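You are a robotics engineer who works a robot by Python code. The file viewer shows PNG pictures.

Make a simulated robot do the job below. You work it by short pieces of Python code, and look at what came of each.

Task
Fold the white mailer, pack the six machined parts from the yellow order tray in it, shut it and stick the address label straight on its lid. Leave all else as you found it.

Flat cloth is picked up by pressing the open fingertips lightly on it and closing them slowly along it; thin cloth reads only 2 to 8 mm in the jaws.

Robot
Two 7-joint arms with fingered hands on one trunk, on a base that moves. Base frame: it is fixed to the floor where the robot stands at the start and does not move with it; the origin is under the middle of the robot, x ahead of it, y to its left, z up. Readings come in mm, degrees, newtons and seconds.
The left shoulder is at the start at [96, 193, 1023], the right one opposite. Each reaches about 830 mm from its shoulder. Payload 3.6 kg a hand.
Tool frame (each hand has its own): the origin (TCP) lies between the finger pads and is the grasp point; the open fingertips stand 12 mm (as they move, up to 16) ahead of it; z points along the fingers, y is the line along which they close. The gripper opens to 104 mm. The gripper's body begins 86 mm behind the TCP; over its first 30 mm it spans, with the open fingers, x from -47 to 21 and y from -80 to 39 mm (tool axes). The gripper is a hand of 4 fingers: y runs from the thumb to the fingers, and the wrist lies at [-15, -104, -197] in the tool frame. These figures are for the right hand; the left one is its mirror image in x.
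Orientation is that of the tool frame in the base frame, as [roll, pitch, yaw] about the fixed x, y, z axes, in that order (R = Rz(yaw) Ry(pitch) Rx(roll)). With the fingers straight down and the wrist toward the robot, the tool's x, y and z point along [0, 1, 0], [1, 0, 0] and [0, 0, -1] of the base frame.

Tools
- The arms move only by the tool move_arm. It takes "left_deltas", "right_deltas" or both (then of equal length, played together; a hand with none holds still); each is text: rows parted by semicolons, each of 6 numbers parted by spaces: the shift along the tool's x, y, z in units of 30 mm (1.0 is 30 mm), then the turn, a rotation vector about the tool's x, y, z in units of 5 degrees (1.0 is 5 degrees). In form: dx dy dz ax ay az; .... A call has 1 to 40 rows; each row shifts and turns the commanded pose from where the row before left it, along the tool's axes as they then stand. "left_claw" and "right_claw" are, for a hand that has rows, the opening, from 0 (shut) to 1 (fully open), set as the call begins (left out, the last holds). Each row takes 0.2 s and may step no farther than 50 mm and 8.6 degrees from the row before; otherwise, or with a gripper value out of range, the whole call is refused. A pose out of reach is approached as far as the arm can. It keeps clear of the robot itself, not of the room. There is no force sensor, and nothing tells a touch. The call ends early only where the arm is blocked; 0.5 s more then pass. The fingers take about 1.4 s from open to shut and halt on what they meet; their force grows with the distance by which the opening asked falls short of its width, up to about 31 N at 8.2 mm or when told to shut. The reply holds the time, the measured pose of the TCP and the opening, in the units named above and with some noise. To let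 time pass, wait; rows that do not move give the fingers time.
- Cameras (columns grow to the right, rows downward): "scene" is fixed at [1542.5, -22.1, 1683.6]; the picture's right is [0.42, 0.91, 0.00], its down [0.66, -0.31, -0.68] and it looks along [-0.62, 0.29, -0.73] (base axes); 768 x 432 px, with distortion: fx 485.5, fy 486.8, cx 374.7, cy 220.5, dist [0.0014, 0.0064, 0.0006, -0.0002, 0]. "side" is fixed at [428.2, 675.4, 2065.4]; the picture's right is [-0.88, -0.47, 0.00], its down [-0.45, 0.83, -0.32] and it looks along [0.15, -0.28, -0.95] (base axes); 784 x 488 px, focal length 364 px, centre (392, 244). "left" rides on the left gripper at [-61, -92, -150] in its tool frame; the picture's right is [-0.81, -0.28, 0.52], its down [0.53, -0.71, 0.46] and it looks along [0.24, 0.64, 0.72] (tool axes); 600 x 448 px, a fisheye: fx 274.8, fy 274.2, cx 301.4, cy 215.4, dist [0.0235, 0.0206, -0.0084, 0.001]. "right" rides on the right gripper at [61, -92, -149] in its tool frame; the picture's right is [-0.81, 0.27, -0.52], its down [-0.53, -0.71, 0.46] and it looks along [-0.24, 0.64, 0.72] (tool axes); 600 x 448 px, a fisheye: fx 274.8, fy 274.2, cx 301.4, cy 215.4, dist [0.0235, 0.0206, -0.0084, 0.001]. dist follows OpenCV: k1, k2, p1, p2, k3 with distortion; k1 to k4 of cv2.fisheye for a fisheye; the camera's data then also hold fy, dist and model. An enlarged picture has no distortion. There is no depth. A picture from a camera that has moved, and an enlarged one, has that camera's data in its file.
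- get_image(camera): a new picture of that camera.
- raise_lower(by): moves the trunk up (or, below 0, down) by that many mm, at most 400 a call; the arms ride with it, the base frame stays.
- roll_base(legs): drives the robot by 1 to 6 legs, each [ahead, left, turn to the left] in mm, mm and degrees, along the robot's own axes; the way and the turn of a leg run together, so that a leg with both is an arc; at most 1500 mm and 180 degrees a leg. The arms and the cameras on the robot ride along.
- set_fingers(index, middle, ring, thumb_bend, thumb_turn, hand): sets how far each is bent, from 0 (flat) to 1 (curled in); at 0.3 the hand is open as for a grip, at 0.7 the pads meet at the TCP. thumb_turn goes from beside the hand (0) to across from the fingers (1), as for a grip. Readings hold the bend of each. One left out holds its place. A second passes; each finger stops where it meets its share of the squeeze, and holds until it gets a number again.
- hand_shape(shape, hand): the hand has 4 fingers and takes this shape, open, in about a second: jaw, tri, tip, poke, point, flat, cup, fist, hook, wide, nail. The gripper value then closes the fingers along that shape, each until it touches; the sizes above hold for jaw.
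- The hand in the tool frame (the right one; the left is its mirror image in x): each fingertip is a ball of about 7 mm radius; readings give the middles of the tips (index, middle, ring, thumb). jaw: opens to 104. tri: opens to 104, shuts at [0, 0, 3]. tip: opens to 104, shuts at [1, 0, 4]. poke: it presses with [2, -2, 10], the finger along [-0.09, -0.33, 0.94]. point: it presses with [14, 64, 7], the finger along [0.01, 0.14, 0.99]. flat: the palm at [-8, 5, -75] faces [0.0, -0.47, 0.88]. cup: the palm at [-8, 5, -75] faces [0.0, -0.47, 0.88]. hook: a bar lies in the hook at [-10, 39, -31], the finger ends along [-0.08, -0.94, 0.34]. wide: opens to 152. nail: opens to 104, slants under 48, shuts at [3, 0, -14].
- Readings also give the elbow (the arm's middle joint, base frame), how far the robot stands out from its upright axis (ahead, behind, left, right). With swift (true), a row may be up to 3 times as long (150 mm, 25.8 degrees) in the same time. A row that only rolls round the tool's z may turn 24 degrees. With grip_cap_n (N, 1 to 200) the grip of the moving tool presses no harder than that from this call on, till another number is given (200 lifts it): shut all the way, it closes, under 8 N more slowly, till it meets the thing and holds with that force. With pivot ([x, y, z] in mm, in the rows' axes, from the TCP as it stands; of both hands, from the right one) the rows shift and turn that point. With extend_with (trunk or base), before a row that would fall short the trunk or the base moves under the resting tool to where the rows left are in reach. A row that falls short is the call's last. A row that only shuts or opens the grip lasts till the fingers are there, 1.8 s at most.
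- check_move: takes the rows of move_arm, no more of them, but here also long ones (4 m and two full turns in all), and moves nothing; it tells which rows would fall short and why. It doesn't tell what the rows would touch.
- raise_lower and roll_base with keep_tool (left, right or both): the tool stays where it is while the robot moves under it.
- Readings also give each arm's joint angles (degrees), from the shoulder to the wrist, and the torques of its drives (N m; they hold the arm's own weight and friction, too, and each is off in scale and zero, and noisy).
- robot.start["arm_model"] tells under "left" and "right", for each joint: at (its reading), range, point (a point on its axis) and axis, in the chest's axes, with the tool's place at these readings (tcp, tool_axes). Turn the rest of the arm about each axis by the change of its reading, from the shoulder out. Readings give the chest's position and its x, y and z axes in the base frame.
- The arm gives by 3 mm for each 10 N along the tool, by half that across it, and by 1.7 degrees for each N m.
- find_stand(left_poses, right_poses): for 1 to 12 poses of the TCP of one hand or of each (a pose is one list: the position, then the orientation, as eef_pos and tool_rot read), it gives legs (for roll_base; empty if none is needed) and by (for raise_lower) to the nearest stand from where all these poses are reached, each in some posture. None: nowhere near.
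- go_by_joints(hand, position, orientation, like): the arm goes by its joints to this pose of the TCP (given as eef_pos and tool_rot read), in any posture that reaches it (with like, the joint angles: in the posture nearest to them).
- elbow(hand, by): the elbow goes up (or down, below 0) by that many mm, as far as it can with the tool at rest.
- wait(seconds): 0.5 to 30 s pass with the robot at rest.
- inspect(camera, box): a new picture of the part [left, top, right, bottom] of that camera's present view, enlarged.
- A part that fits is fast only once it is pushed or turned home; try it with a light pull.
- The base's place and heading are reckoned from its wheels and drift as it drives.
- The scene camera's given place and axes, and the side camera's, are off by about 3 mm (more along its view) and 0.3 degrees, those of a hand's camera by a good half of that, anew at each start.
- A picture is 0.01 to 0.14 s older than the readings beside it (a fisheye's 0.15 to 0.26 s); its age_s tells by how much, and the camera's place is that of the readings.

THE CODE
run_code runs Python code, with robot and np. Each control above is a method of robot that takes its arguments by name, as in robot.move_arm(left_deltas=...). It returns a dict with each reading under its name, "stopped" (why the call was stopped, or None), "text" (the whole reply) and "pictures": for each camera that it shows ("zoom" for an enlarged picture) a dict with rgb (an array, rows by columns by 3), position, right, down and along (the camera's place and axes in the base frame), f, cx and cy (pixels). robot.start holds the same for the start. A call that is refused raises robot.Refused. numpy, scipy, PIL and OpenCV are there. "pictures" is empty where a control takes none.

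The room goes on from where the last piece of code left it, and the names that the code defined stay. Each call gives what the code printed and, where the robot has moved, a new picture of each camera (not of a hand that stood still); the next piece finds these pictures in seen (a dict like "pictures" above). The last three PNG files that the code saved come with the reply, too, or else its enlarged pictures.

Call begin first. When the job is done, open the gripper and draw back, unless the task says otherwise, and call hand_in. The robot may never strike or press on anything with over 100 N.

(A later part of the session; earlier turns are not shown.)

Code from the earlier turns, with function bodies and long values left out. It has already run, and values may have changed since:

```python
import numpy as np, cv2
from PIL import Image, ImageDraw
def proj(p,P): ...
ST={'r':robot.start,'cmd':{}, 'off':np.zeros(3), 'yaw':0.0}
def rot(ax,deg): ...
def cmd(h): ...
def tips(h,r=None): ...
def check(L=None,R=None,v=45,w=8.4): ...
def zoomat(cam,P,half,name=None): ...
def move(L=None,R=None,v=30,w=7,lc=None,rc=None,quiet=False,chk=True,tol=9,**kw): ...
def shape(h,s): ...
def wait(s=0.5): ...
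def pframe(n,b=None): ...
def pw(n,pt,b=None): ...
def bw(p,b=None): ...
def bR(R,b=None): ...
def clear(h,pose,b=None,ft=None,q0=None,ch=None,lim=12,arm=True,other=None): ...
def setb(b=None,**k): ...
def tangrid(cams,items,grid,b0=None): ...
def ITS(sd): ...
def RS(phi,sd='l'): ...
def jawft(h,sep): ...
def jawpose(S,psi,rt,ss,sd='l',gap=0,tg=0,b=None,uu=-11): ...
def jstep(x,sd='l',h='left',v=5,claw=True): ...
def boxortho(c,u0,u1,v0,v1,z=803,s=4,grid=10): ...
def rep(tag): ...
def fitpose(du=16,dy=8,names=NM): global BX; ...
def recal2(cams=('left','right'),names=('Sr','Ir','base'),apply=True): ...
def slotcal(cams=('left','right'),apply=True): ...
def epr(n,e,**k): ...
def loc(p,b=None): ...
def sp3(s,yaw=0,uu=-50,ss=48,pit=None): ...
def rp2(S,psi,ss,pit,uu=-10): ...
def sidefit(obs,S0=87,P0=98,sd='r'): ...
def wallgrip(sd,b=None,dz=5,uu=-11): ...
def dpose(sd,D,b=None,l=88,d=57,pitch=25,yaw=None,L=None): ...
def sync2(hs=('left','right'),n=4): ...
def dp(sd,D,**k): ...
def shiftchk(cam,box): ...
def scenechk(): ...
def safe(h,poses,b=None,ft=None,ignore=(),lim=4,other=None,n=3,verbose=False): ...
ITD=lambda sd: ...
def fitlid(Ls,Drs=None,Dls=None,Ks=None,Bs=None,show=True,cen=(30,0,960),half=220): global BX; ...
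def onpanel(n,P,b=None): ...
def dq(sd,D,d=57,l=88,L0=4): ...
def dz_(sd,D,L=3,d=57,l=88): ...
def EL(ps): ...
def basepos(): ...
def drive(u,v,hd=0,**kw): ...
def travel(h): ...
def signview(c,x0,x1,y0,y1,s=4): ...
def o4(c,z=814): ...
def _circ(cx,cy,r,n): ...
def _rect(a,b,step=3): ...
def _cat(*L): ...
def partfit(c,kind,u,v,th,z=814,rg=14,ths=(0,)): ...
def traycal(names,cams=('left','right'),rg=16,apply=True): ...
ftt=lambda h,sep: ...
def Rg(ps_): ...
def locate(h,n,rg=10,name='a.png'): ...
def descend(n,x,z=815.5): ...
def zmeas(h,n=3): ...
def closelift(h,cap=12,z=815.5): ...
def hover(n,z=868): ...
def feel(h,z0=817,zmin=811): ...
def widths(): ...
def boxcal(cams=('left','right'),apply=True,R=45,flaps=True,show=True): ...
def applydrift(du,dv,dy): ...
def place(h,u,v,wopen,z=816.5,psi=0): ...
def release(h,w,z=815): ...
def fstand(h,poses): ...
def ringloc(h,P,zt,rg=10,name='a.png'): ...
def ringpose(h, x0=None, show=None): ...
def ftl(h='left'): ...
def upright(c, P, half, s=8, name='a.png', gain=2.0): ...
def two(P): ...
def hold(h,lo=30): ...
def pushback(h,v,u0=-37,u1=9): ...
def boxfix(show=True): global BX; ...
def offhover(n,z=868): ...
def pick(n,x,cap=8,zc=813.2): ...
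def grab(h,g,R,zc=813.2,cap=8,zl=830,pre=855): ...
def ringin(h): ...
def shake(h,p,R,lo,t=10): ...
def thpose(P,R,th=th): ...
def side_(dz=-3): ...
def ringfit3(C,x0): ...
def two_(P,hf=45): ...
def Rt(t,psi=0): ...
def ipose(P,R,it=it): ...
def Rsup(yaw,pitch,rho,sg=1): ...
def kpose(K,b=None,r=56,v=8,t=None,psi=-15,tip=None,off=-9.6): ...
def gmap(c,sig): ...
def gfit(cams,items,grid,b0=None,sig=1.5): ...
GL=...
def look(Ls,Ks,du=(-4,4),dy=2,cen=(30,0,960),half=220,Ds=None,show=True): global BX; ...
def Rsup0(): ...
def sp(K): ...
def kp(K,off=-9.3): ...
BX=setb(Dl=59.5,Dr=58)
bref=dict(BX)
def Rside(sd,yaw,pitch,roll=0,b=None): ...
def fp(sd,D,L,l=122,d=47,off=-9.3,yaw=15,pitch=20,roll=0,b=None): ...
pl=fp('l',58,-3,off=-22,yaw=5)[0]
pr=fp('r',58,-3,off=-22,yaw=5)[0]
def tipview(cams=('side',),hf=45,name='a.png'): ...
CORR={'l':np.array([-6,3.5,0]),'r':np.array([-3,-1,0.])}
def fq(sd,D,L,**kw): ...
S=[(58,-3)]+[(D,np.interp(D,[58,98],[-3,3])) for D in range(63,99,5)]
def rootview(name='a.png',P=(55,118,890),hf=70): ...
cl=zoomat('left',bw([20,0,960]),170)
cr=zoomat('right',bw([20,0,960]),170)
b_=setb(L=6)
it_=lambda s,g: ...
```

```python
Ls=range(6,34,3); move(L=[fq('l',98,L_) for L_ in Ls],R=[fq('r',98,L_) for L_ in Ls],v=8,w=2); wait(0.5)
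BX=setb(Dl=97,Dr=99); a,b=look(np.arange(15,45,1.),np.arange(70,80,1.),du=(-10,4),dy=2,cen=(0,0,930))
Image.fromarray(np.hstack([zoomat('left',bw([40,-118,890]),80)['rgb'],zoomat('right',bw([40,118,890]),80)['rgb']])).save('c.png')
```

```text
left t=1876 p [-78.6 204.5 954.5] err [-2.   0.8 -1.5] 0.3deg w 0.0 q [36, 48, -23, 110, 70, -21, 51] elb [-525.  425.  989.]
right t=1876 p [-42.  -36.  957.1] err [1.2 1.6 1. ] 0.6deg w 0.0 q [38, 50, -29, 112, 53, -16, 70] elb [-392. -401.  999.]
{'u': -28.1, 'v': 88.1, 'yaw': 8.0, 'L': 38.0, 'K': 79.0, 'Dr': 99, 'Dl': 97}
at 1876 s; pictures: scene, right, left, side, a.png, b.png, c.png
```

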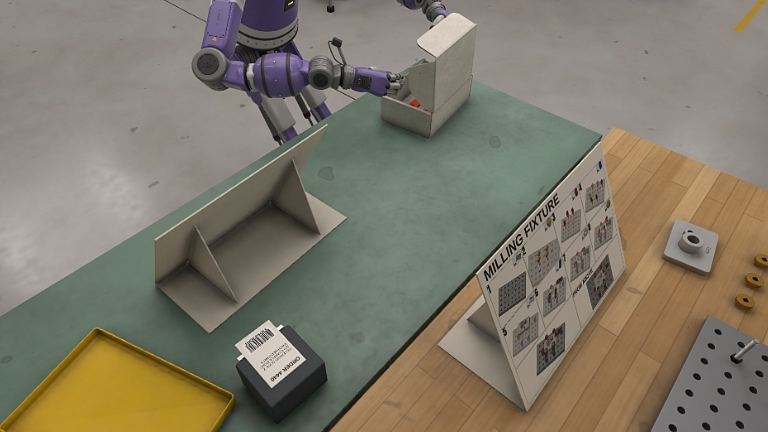

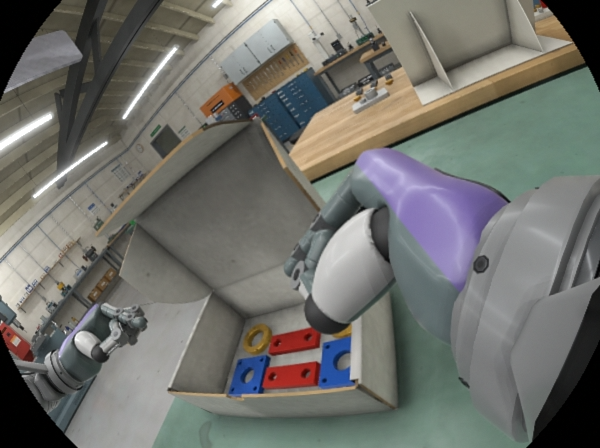

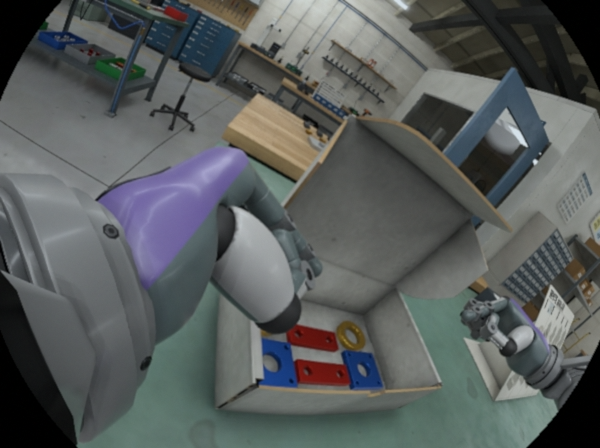

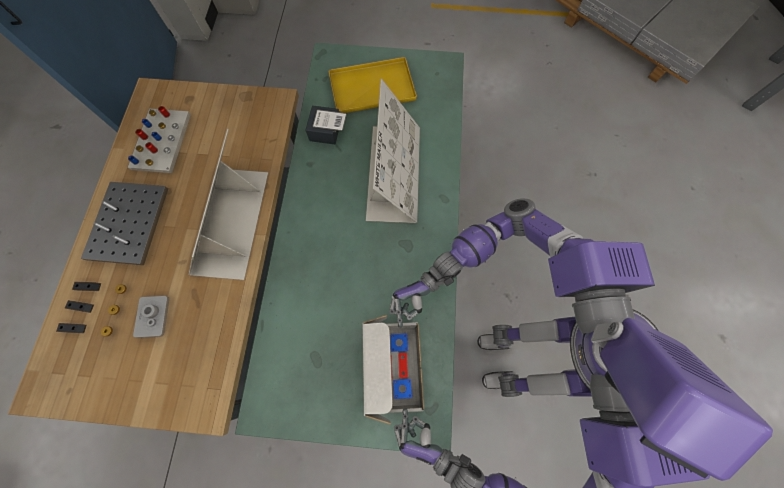

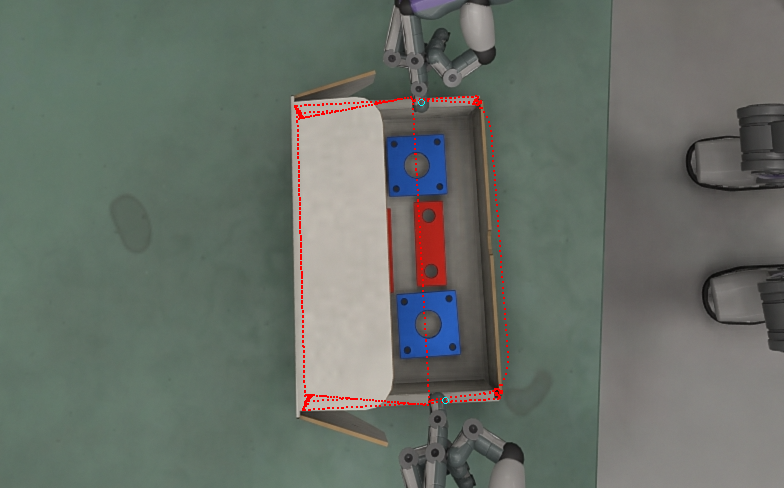

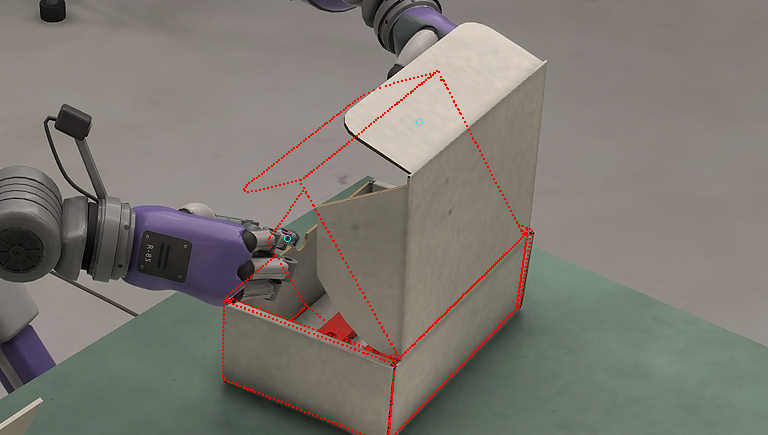

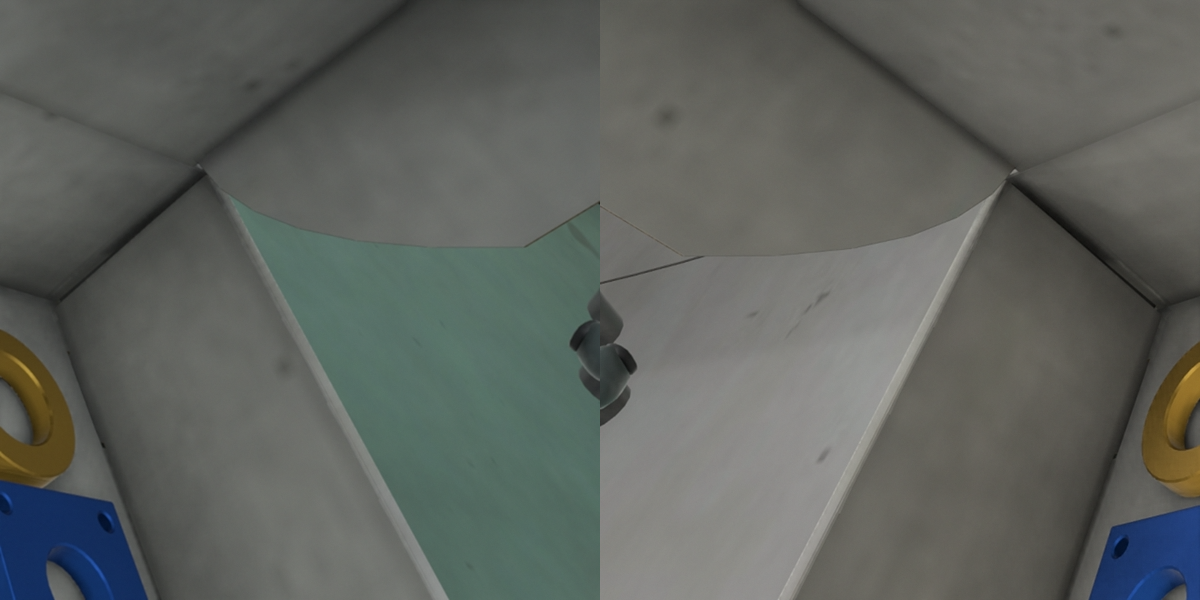

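```python
BX=setb(L=0,K=75,Dl=70,Dr=70)
WL=[(cmd('left')[0]+rot('z',8)@[-5,60,15],cmd('left')[1]),(bw([-10,275,1010]),Rside('l',0,25))]; WR=[(cmd('right')[0]+rot('z',8)@[-5,-60,15],cmd('right')[1]),(bw([-10,-275,1010]),Rside('r',0,25))]
safe('left',WL,lim=6); safe('right',WR,lim=6); move(L=WL,R=WR,v=16,w=4,quiet=True)
a,b=look(np.arange(-6,10,1.),np.arange(66,84,1.),du=(-4,4),dy=1,Ds=np.arange(56,84,1.))
print(clear('right',cmd('right'),lim=150)[0].keys())
```

```text
{'u': -28.1, 'v': 88.1, 'yaw': 8.0, 'L': 1.0, 'K': 74.0, 'Dr': 72.0, 'Dl': 72.0}
dict_keys(['index-Dr', 'indextip-Dr', 'wrist-SIGN', 'hbase-SIGN', 'palm-SIGN', 'ring-SIGN'])
at 1879 s; pictures: scene, right, left, side, a.png, b.png
```

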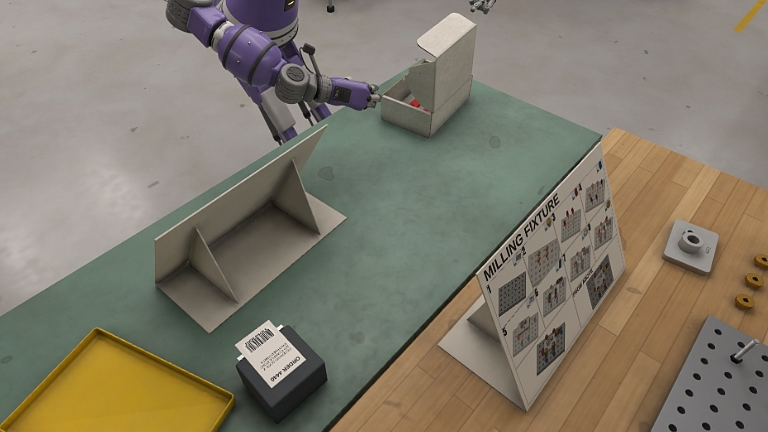

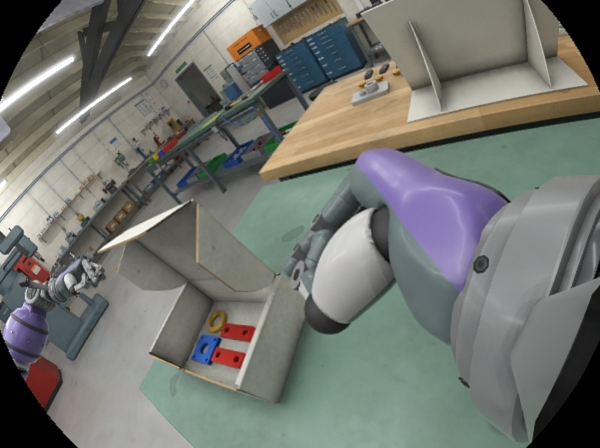

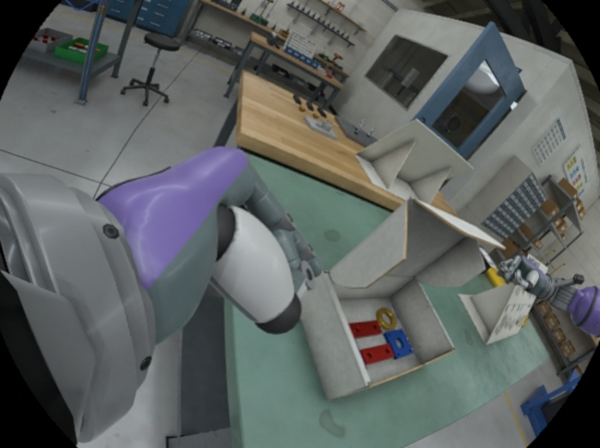

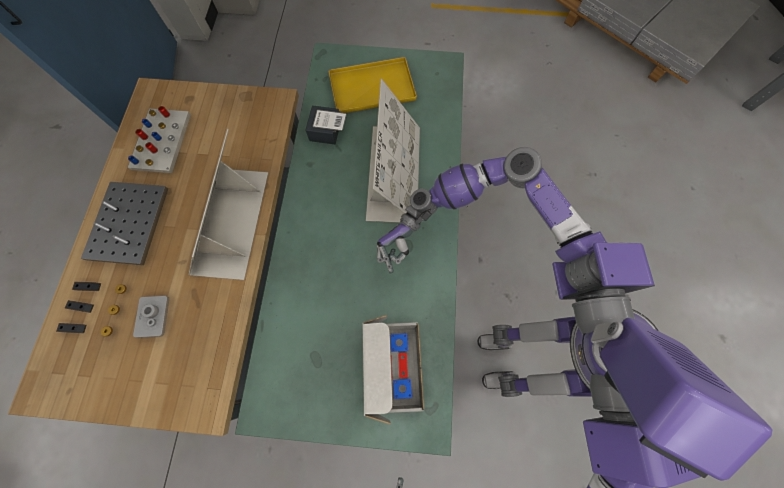

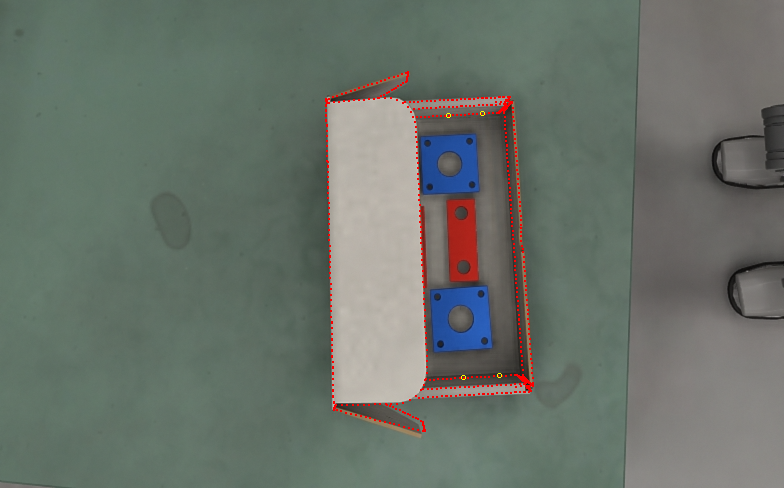

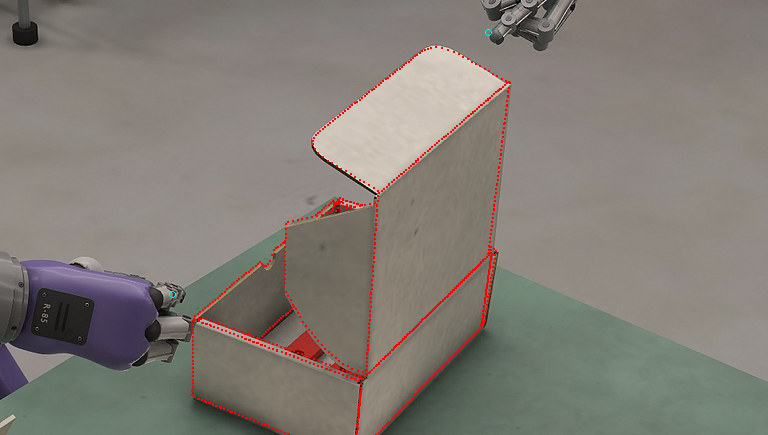

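```python
print(clear('right',cmd('right'),lim=150)[0])
move(L=[(bw([-10,240,1010]),Rside('l',0,25))],R=[(bw([-10,-240,1010]),Rside('r',0,25))],v=12,quiet=True)
shape('left','tip'); shape('right','tip'); move(L=[cmd('left')]*3,R=[cmd('right')]*3,lc=50/104,rc=50/104,quiet=True); wait(0.6)
print(ST['r']['left_fingertips'],ST['r']['right_fingertips'])
bref=dict(BX)
def strad(sd,D,L,lf=140,lt=120,ins=17,sep=64,pitch=12,gap=0,b=None,out=0):
    sg=1 if sd=='l' else -1; b=setb(b or bref,L=L,Dl=D,Dr=D); h='left' if sd=='l' else 'right'
    f=lambda d: pw('D'+sd,(164.2+lt,sg*(116.1+d),-9.3),b)
    b9=setb(b,Dl=95,Dr=95); PF9=pw('L',(164.2+lf,sg*(116.1-ins),-9.6),b9); ds=np.arange(30,66,.25)
    d=ds[np.argmin([abs(np.linalg.norm(PF9-pw('D'+sd,(164.2+lt,sg*(116.1+x),-9.3),b9))-sep) for x in ds])]
    PT9=pw('D'+sd,(164.2+lt,sg*(116.1+d),-9.3),b9); y=(PF9-PT9)/np.linalg.norm(PF9-PT9)
    z=bR(np.eye(3),b)@[0,-sg*np.cos(np.radians(pitch)),-np.sin(np.radians(pitch))]; z=z-y*(z@y); z/=np.linalg.norm(z); R=np.c_[np.cross(y,z),y,z]
    vv=bR(np.eye(3),b)[:,1]*sg; n=pframe('L',b)[0][:,2]
    p=(PF9+PT9)/2-R[:,2]*3.2+vv*((f(d)-PT9)@vv+out)-n*gap
    return (p,R),b,d
for sd,h in (('l','left'),('r','right')):
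    for D,L,lf in ((72,1,140),(95,1,140),(95,30,135),(95,57,122)):
        ps,b_,d=strad(sd,D,L,lf=lf); r,q,e=clear(h,ps,b=b_,lim=12); print(sd,D,L,'d',d,r,q.round(),round(e,2))
```

```text
{'index-Dr': 99, 'indextip-Dr': 99, 'wrist-SIGN': 82, 'hbase-SIGN': 87, 'palm-SIGN': 99, 'ring-SIGN': 99}
[[0.3, 31.7, 3.4], [8.9, -3.9, -47.9], [25.5, -7.1, -55.0], [0.0, -32.6, 3.4]] [[-0.4, 32.2, 4.7], [-8.0, -3.3, -47.0], [-24.8, -7.3, -54.8], [-0.3, -33.4, 2.9]]
l 72 1 d 46.25 {'indextip-L': 2, 'indextip-Dl': 2, 'thumbtip-Dl': -1} [ 78.  24. -20.  40. 118. -78. -27.] 0.05
l 95 1 d 46.25 {'index-L': 10, 'indextip-L': 1, 'index-Dl': 11, 'indextip-Dl': 10, 'thumbtip-Dl': 1} [ 77.  23. -21.  43. 117. -75. -25.] 0.04
l 95 30 d 48.0 {'index-L': 11, 'indextip-L': 2, 'index-Dl': 12, 'indextip-Dl': 11, 'thumbtip-Dl': 1} [ 61.  24. -12.  59. 123. -76. -47.] 0.02
l 95 57 d 50.0 {'indextip-L': 2, 'indextip-Dl': 11, 'thumbtip-Dl': 1, 'thumbtip-Tl': 11, 'thumbtip-Il': 11} [ 57.  21.  -9.  53. 125. -85. -69.] 0.03
r 72 1 d 46.25 {'indextip-L': 2, 'indextip-Dr': 2, 'thumbtip-Dr': 0} [ 104.   37. -109.   47.   22.   63.  126.] 0.03
r 95 1 d 46.25 {'index-L': 8, 'indextip-L': 2, 'index-Dr': 9, 'indextip-Dr': 10, 'thumbtip-Dr': 2} [ 104.   37. -109.   50.   22.   60.  125.] 0.03
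r 95 30 d 48.0 {'index-L': 9, 'indextip-L': 2, 'index-Dr': 10, 'indextip-Dr': 10, 'thumbtip-Dr': 2} [  95.   45. -101.   64.   26.   61.   93.] 0.02
r 95 57 d 50.0 {'index-L': 11, 'indextip-L': 2, 'index-Dr': 11, 'indextip-Dr': 11, 'thumbtip-Dr': 2, 'thumbtip-Sr': 12, 'thumbtip-Tr': 11, 'thumbtip-Ir': 11} [ 86.  42. -99.  58.  26.  72.  75.] 0.02
at 1884 s; pictures: scene, right, left, side
```

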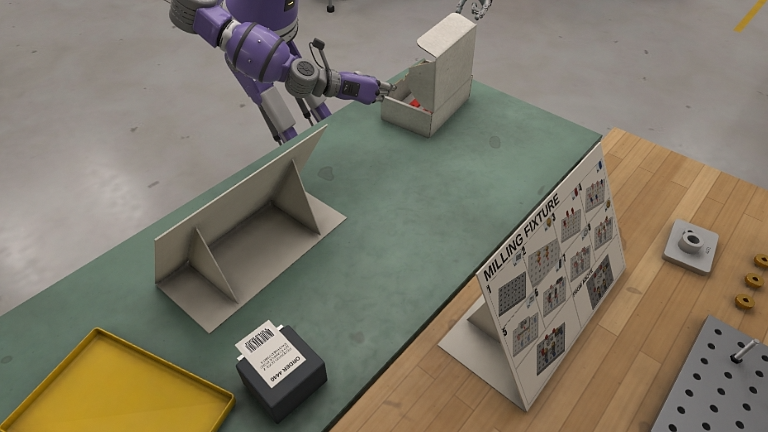

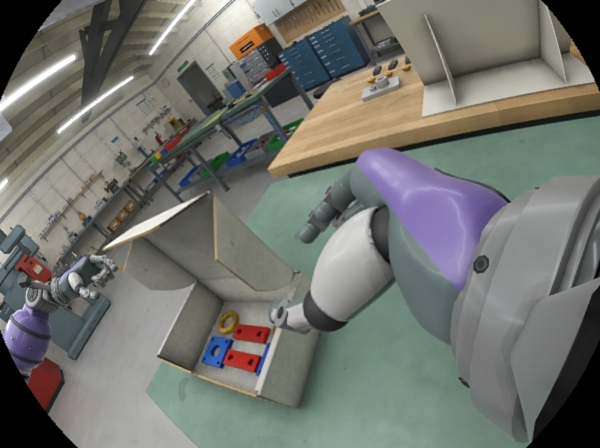

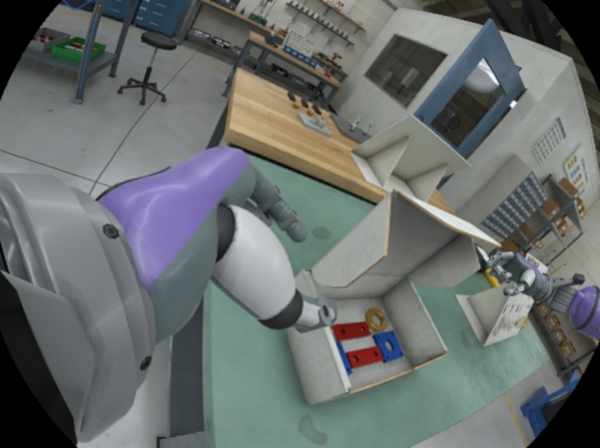

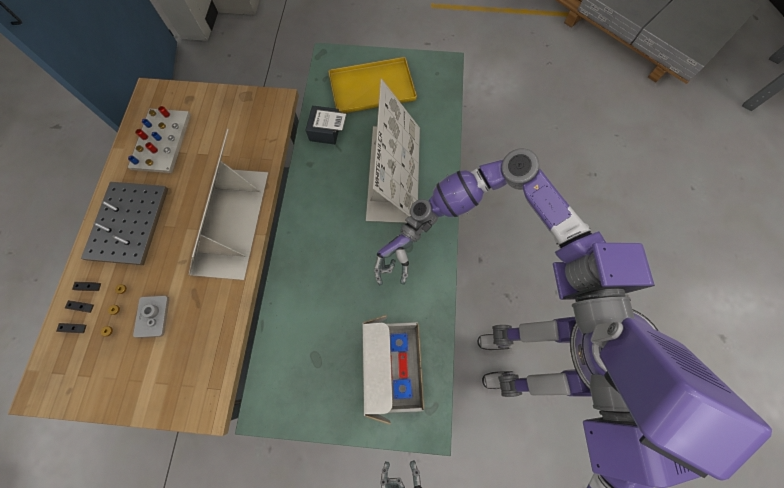

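```python
CORR={'l':np.array([-5,1.5,0]),'r':np.array([-3,-1,0.])}
def sq(sd,D,L,**kw):
    (p,R),b_,d=strad(sd,D,L,lf=np.interp(L,[0,30,57],[140,135,122]),**kw); return p+rot('z',bref['yaw'])@CORR[sd],R
WL=[sq('l',72,1,out=55,gap=6),sq('l',72,1,out=14,gap=6)]; WR=[sq('r',72,1,out=55,gap=6),sq('r',72,1,out=14,gap=6)]
safe('left',WL,lim=4); safe('right',WR,lim=4); print(check(L=WL,R=WR))
move(L=WL,R=WR,v=10,w=3); wait(0.5)
def tipview(cams=('side',),hf=55,name='a.png',idx=(0,3)):
    ims=[]
    for cn in cams:
        for h in ('left','right'):
            PP=tips(h)[list(idx)]; c=zoomat(cn,PP.mean(0),hf); I=Image.fromarray(c['rgb']); D=ImageDraw.Draw(I)
            for P in PP:
                x,y=proj(c,P[None])[0]; r=7*c['f']/np.linalg.norm(P-c['position']); D.ellipse([x-r,y-r,x+r,y+r],outline=(0,255,255))
            for n,p0,p1,k in GL+[('Dl',(297,188.6),(236.5,188.6),8),('L',(329,-116),(329,116),8)]:
                for a_,b_ in proj(c,pw(n,np.array(p0+(-1.3,),float)+np.outer(np.linspace(0,1,25),np.array(p1+(0,))-np.array(p0+(0,))))): D.ellipse([a_-1,b_-1,a_+1,b_+1],fill=(255,0,0))
            ims.append(np.array(I.resize((int(I.width*450/I.height),450))))
    Image.fromarray(np.hstack(ims)).save(name)
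tipview(); tipview(('scene',),name='b.png')
```

```text
every row is in reach
left fingertips at the last pose, as now bent (base frame): [[361.0, 807.0, 1023.0], [314.0, 850.0, 1018.0], [313.0, 863.0, 1006.0], [300.0, 796.0, 1001.0]]
right fingertips at the last pose, as now bent (base frame): [[507.0, 590.0, 1024.0], [528.0, 531.0, 1019.0], [539.0, 524.0, 1006.0], [472.0, 539.0, 1002.0]]
left t=1888 p [  10.9  241.4 1013.1] err [-1.2 -0.5 -0.3] 0.4deg w 49.3 q [80, 24, -19, 37, 118, -80, -27] elb [-329.  352. 1054.]
right t=1888 p [  53.7  -46.7 1014.8] err [-1.2  1.1  1.4] 0.4deg w 49.1 q [104, 37, -108, 43, 21, 66, 127] elb [-218. -306. 1136.]
at 1889 s; pictures: scene, right, left, side, a.png, b.png
```

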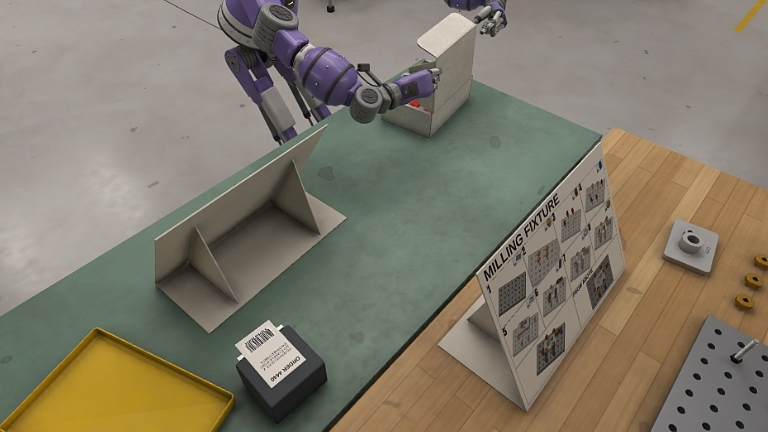

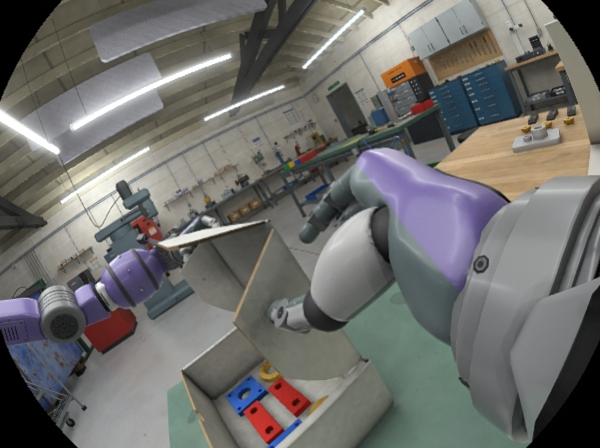

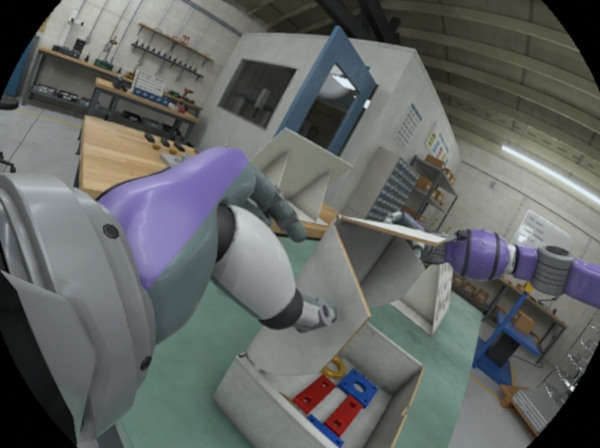

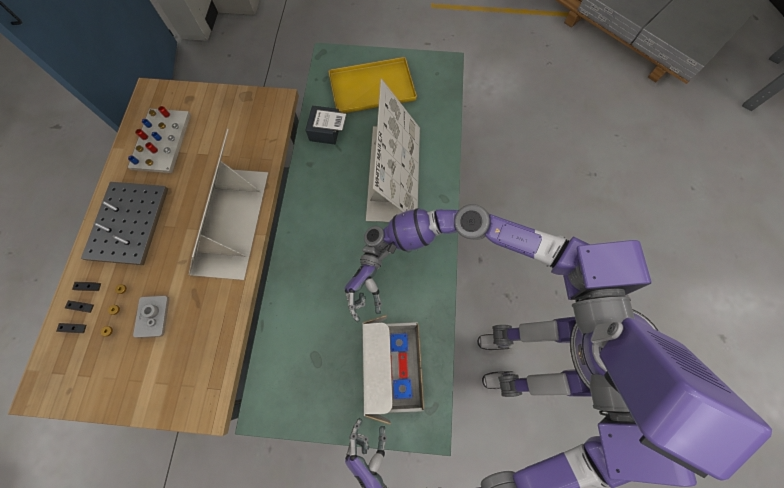

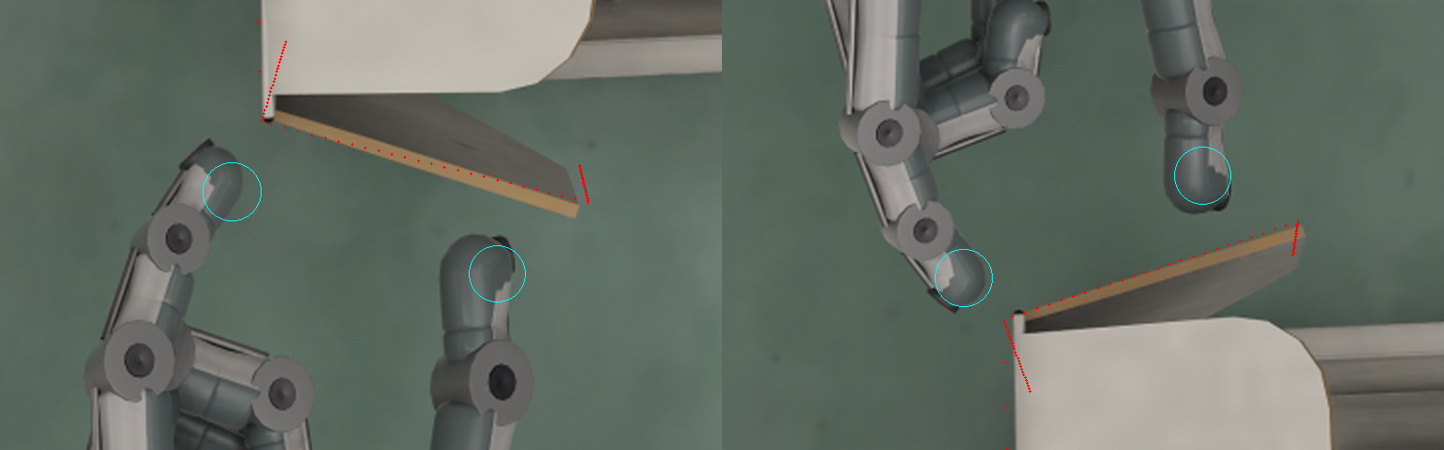

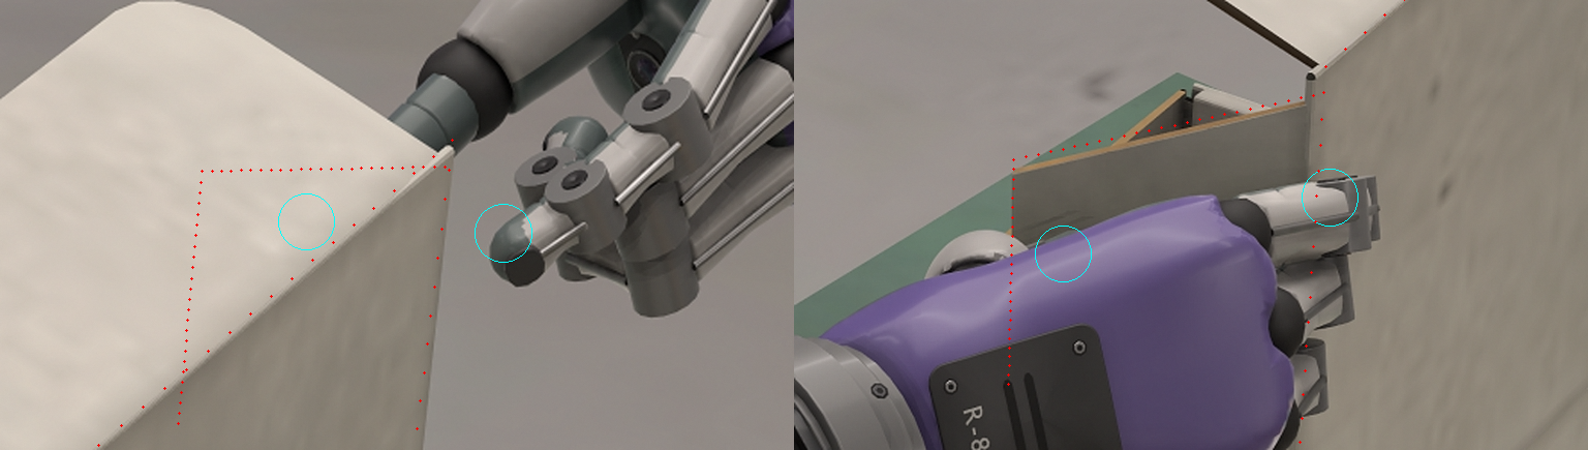

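```python
S=[(72,6,6),(78,5,0),(84,5,0),(90,4,0),(95,3,0)]
move(L=[sq('l',D,1,gap=g_,out=o) for D,g_,o in S],R=[sq('r',D,1,gap=g_,out=o) for D,g_,o in S],v=4,w=2); wait(0.5)
BX=setb(Dl=95,Dr=95); look(np.arange(-4,14,1.),np.arange(70,80,1.),du=(-4,4),dy=1,show=False); tipview()
```

```text
left t=1892 p [  11.1  209.5 1011. ] err [-2.5 -0.2 -2.3] 0.4deg w 49.7 q [76, 23, -19, 45, 116, -75, -24] elb [-335.  347. 1035.]
right t=1892 p [  47.8  -15.2 1013.9] err [0.3 1.3 0.6] 0.4deg w 49.4 q [105, 36, -110, 50, 24, 60, 125] elb [-216. -304. 1143.]
{'u': -27.1, 'v': 88.1, 'yaw': 8.0, 'L': 1.0, 'K': 74.0, 'Dr': 95, 'Dl': 95}
at 1892 s; pictures: scene, right, left, side, a.png
```

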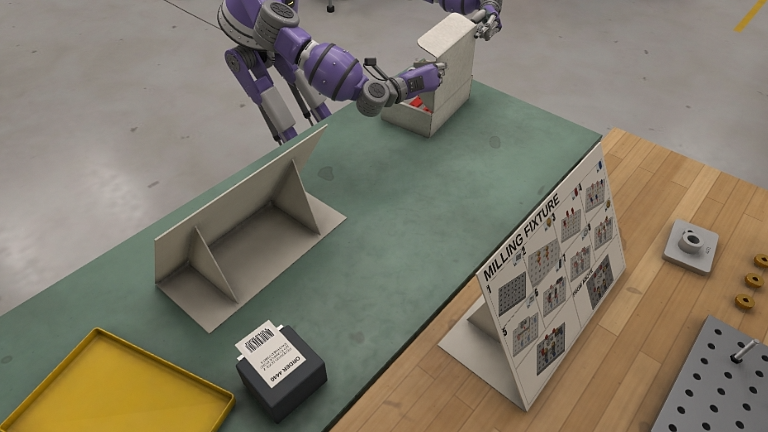

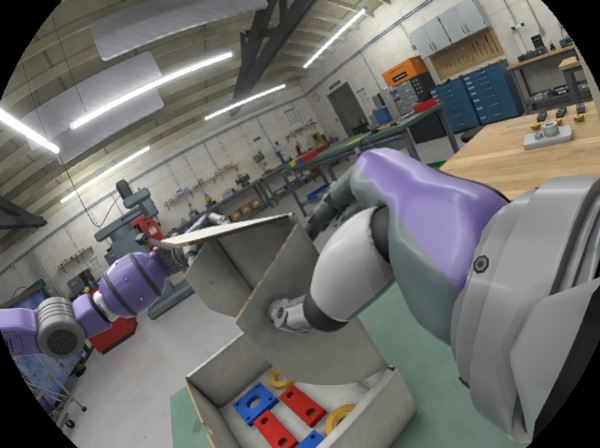

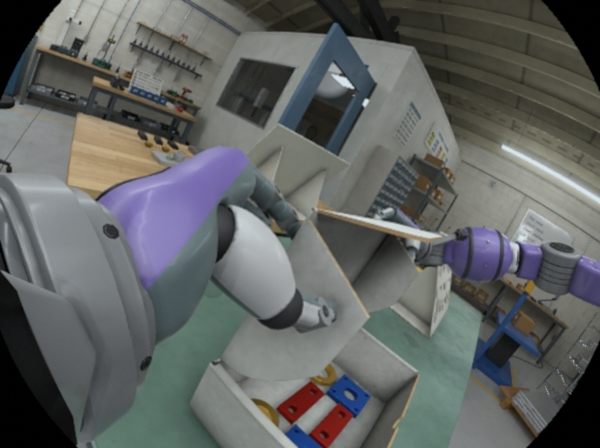

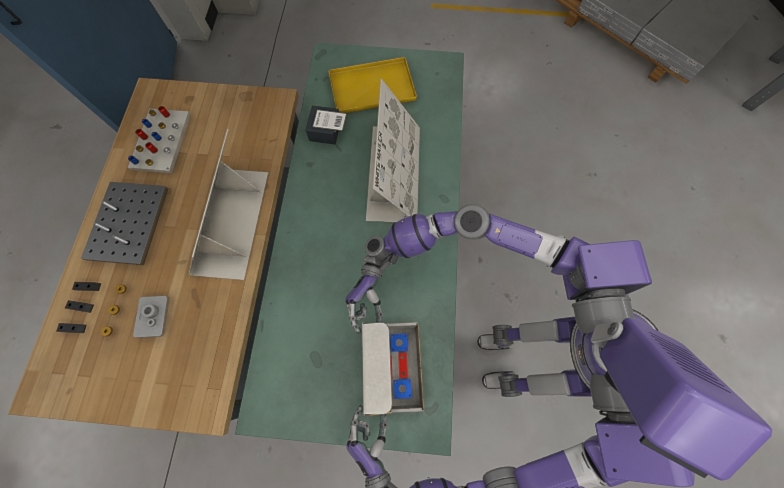

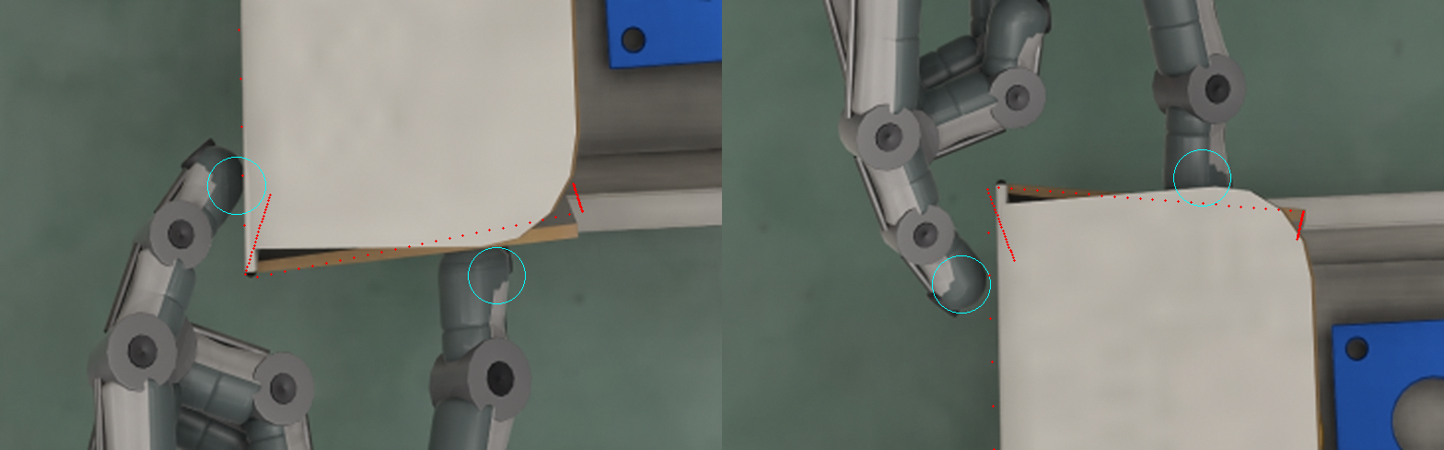

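```python
CORR['l']=np.array([-4,-2.5,0])
move(L=[sq('l',95,1,gap=2)],R=[sq('r',95,1,gap=2)],v=3,quiet=True)
Ls=range(4,32,3); move(L=[sq('l',95.5,L_) for L_ in Ls],R=[sq('r',95.5,L_) for L_ in Ls],v=8,w=3); wait(0.5)
a,b=look(np.arange(0,45,1.),np.arange(70,80,1.),du=(-16,4),dy=2,cen=(0,0,930))
Image.fromarray(np.hstack([zoomat('left',bw([45,118,895]),60)['rgb'],zoomat('right',bw([45,-118,895]),60)['rgb']])).save('c.png')
```

```text
left t=1896 p [-51.  196.2 981.3] err [-2.8 -0.3 -0.4] 0.3deg w 50.9 q [59, 24, -12, 62, 123, -75, -47] elb [-395.  346.  978.]
right t=1896 p [-16.  -25.3 983. ] err [-0.  -0.3  1.3] 0.2deg w 49.8 q [94, 46, -100, 65, 25, 61, 92] elb [-247. -352. 1110.]
{'u': -28.1, 'v': 88.1, 'yaw': 8.0, 'L': 31.0, 'K': 71.0, 'Dr': 95, 'Dl': 95}
at 1896 s; pictures: scene, right, left, side, a.png, b.png, c.png
```

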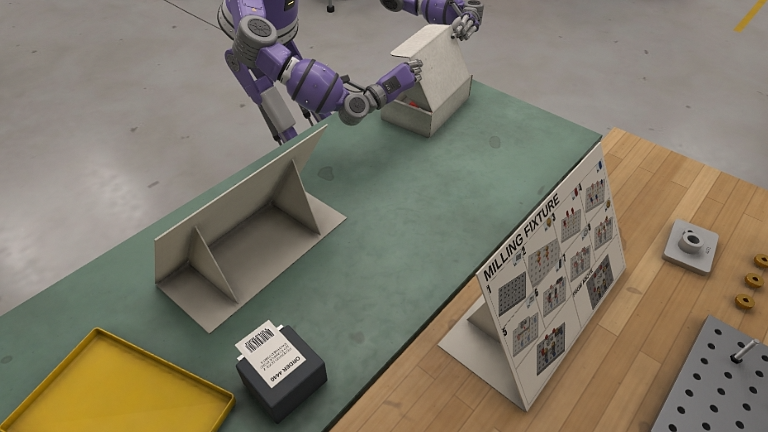

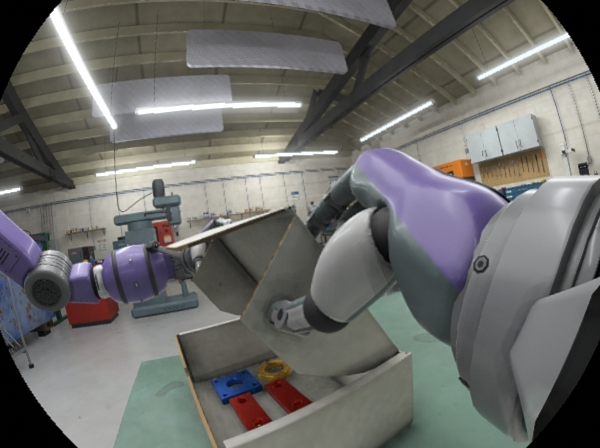

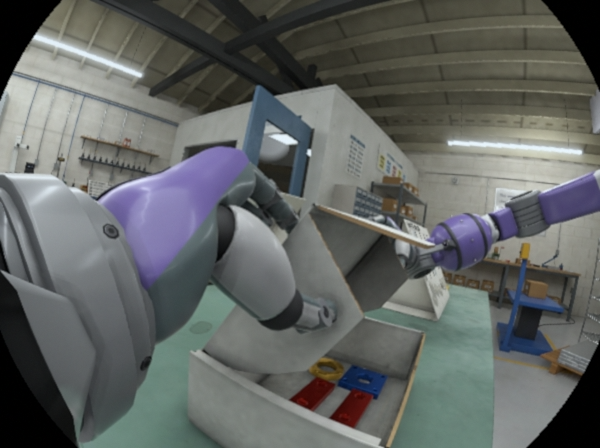

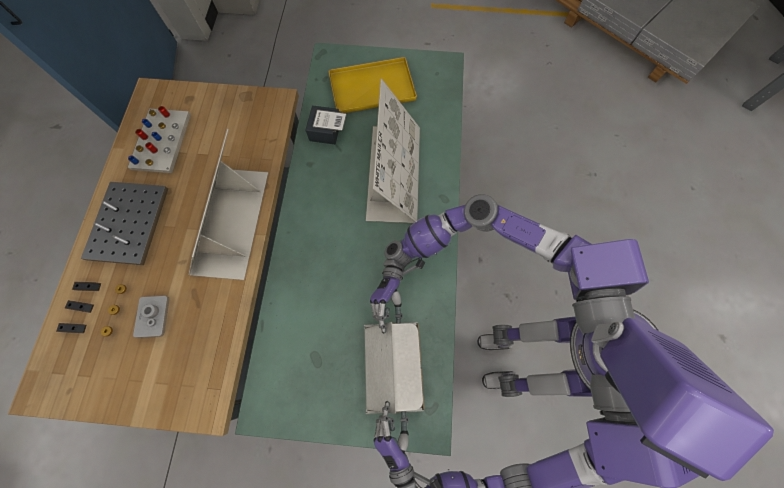

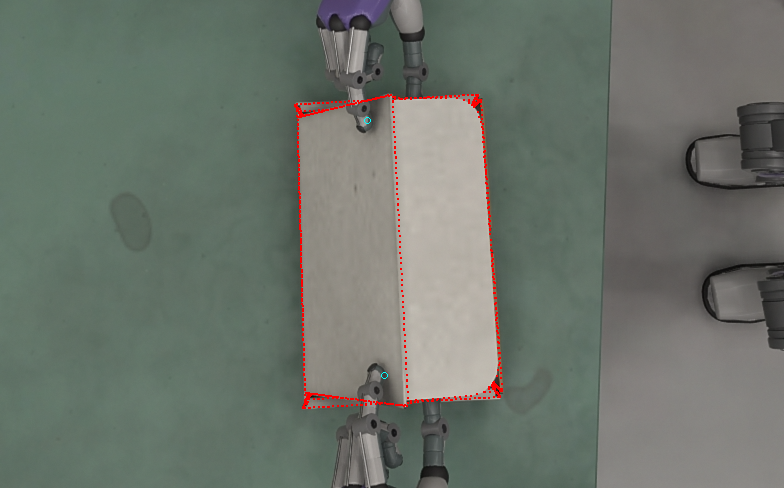

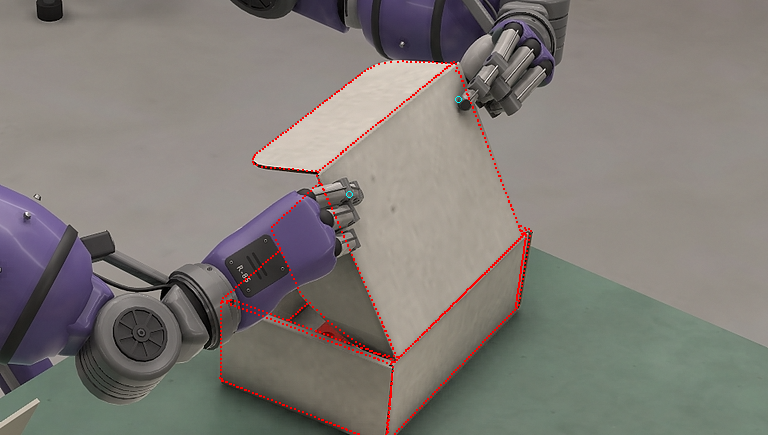

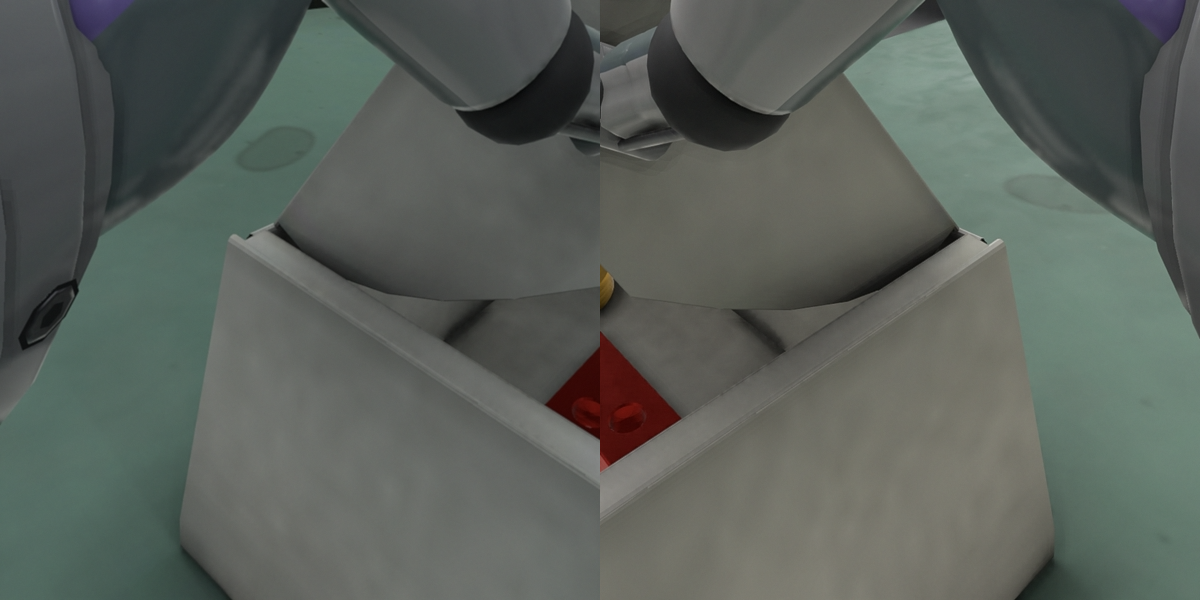

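```python
Ls=list(range(34,59,3))
for sd,h in (('l','left'),('r','right')):
    for L_ in (43,58): print(sd,L_,clear(h,sq(sd,95,L_),b=setb(L=L_),lim=25)[0])
move(L=[sq('l',95,L_) for L_ in Ls],R=[sq('r',95,L_) for L_ in Ls],v=8,w=3); wait(0.5)
a,b=look(np.arange(40,70,1.),np.arange(66,80,1.),du=(-10,4),dy=2,cen=(0,0,900))
Image.fromarray(np.hstack([zoomat('left',bw([0,118,895]),90)['rgb'],zoomat('right',bw([0,-118,895]),90)['rgb']])).save('c.png')
```

```text
l 43 {'index-L': 8, 'indextip-L': -1, 'middle-L': 13, 'ring-L': 21, 'index-K': 24, 'indextip-K': 24, 'index-Dl': 10, 'indextip-Dl': 10, 'middle-Dl': 13, 'ring-Dl': 21, 'thumb-Dl': 18, 'thumbtip-Dl': -1}
l 58 {'index-L': 10, 'indextip-L': 0, 'middle-L': 13, 'ring-L': 19, 'thumb-Fl': 21, 'thumbtip-Fl': 14, 'index-Dl': 11, 'indextip-Dl': 11, 'middle-Dl': 13, 'ring-Dl': 19, 'thumb-Dl': 18, 'thumbtip-Dl': -1, 'thumb-Sl': 15, 'thumbtip-Sl': 11, 'thumb-Tl': 15, 'thumbtip-Tl': 9, 'thumb-Il': 19, 'thumbtip-Il': 9}
r 43 {'index-L': 8, 'indextip-L': 0, 'middle-L': 16, 'ring-L': 24, 'index-K': 24, 'index-Dr': 8, 'indextip-Dr': 8, 'middle-Dr': 16, 'ring-Dr': 24, 'thumb-Dr': 24, 'thumbtip-Dr': 5}
r 58 {'index-L': 9, 'indextip-L': 1, 'middle-L': 16, 'ring-L': 22, 'thumb-Fr': 22, 'thumbtip-Fr': 13, 'index-Dr': 9, 'indextip-Dr': 9, 'middle-Dr': 16, 'ring-Dr': 22, 'thumb-Dr': 24, 'thumbtip-Dr': 5, 'thumb-Sr': 16, 'thumbtip-Sr': 9, 'thumb-Tr': 16, 'thumbtip-Tr': 8, 'thumb-Ir': 21, 'thumbtip-Ir': 9}
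left t=1899 p [-81.7 192.4 930.7] err [-3.2 -0.2  1.9] 0.4deg w 50.0 q [55, 21, -8, 55, 125, -85, -69] elb [-403.  325.  960.]
right t=1899 p [-46.4 -28.2 929.5] err [-0.3  1.5  0.7] 0.3deg w 50.3 q [84, 42, -95, 58, 23, 72, 75] elb [-257. -336. 1071.]
{'u': -27.1, 'v': 88.1, 'yaw': 7.5, 'L': 58.0, 'K': 70.0, 'Dr': 95, 'Dl': 95}
at 1899 s; pictures: scene, right, left, side, a.png, b.png, c.png
```

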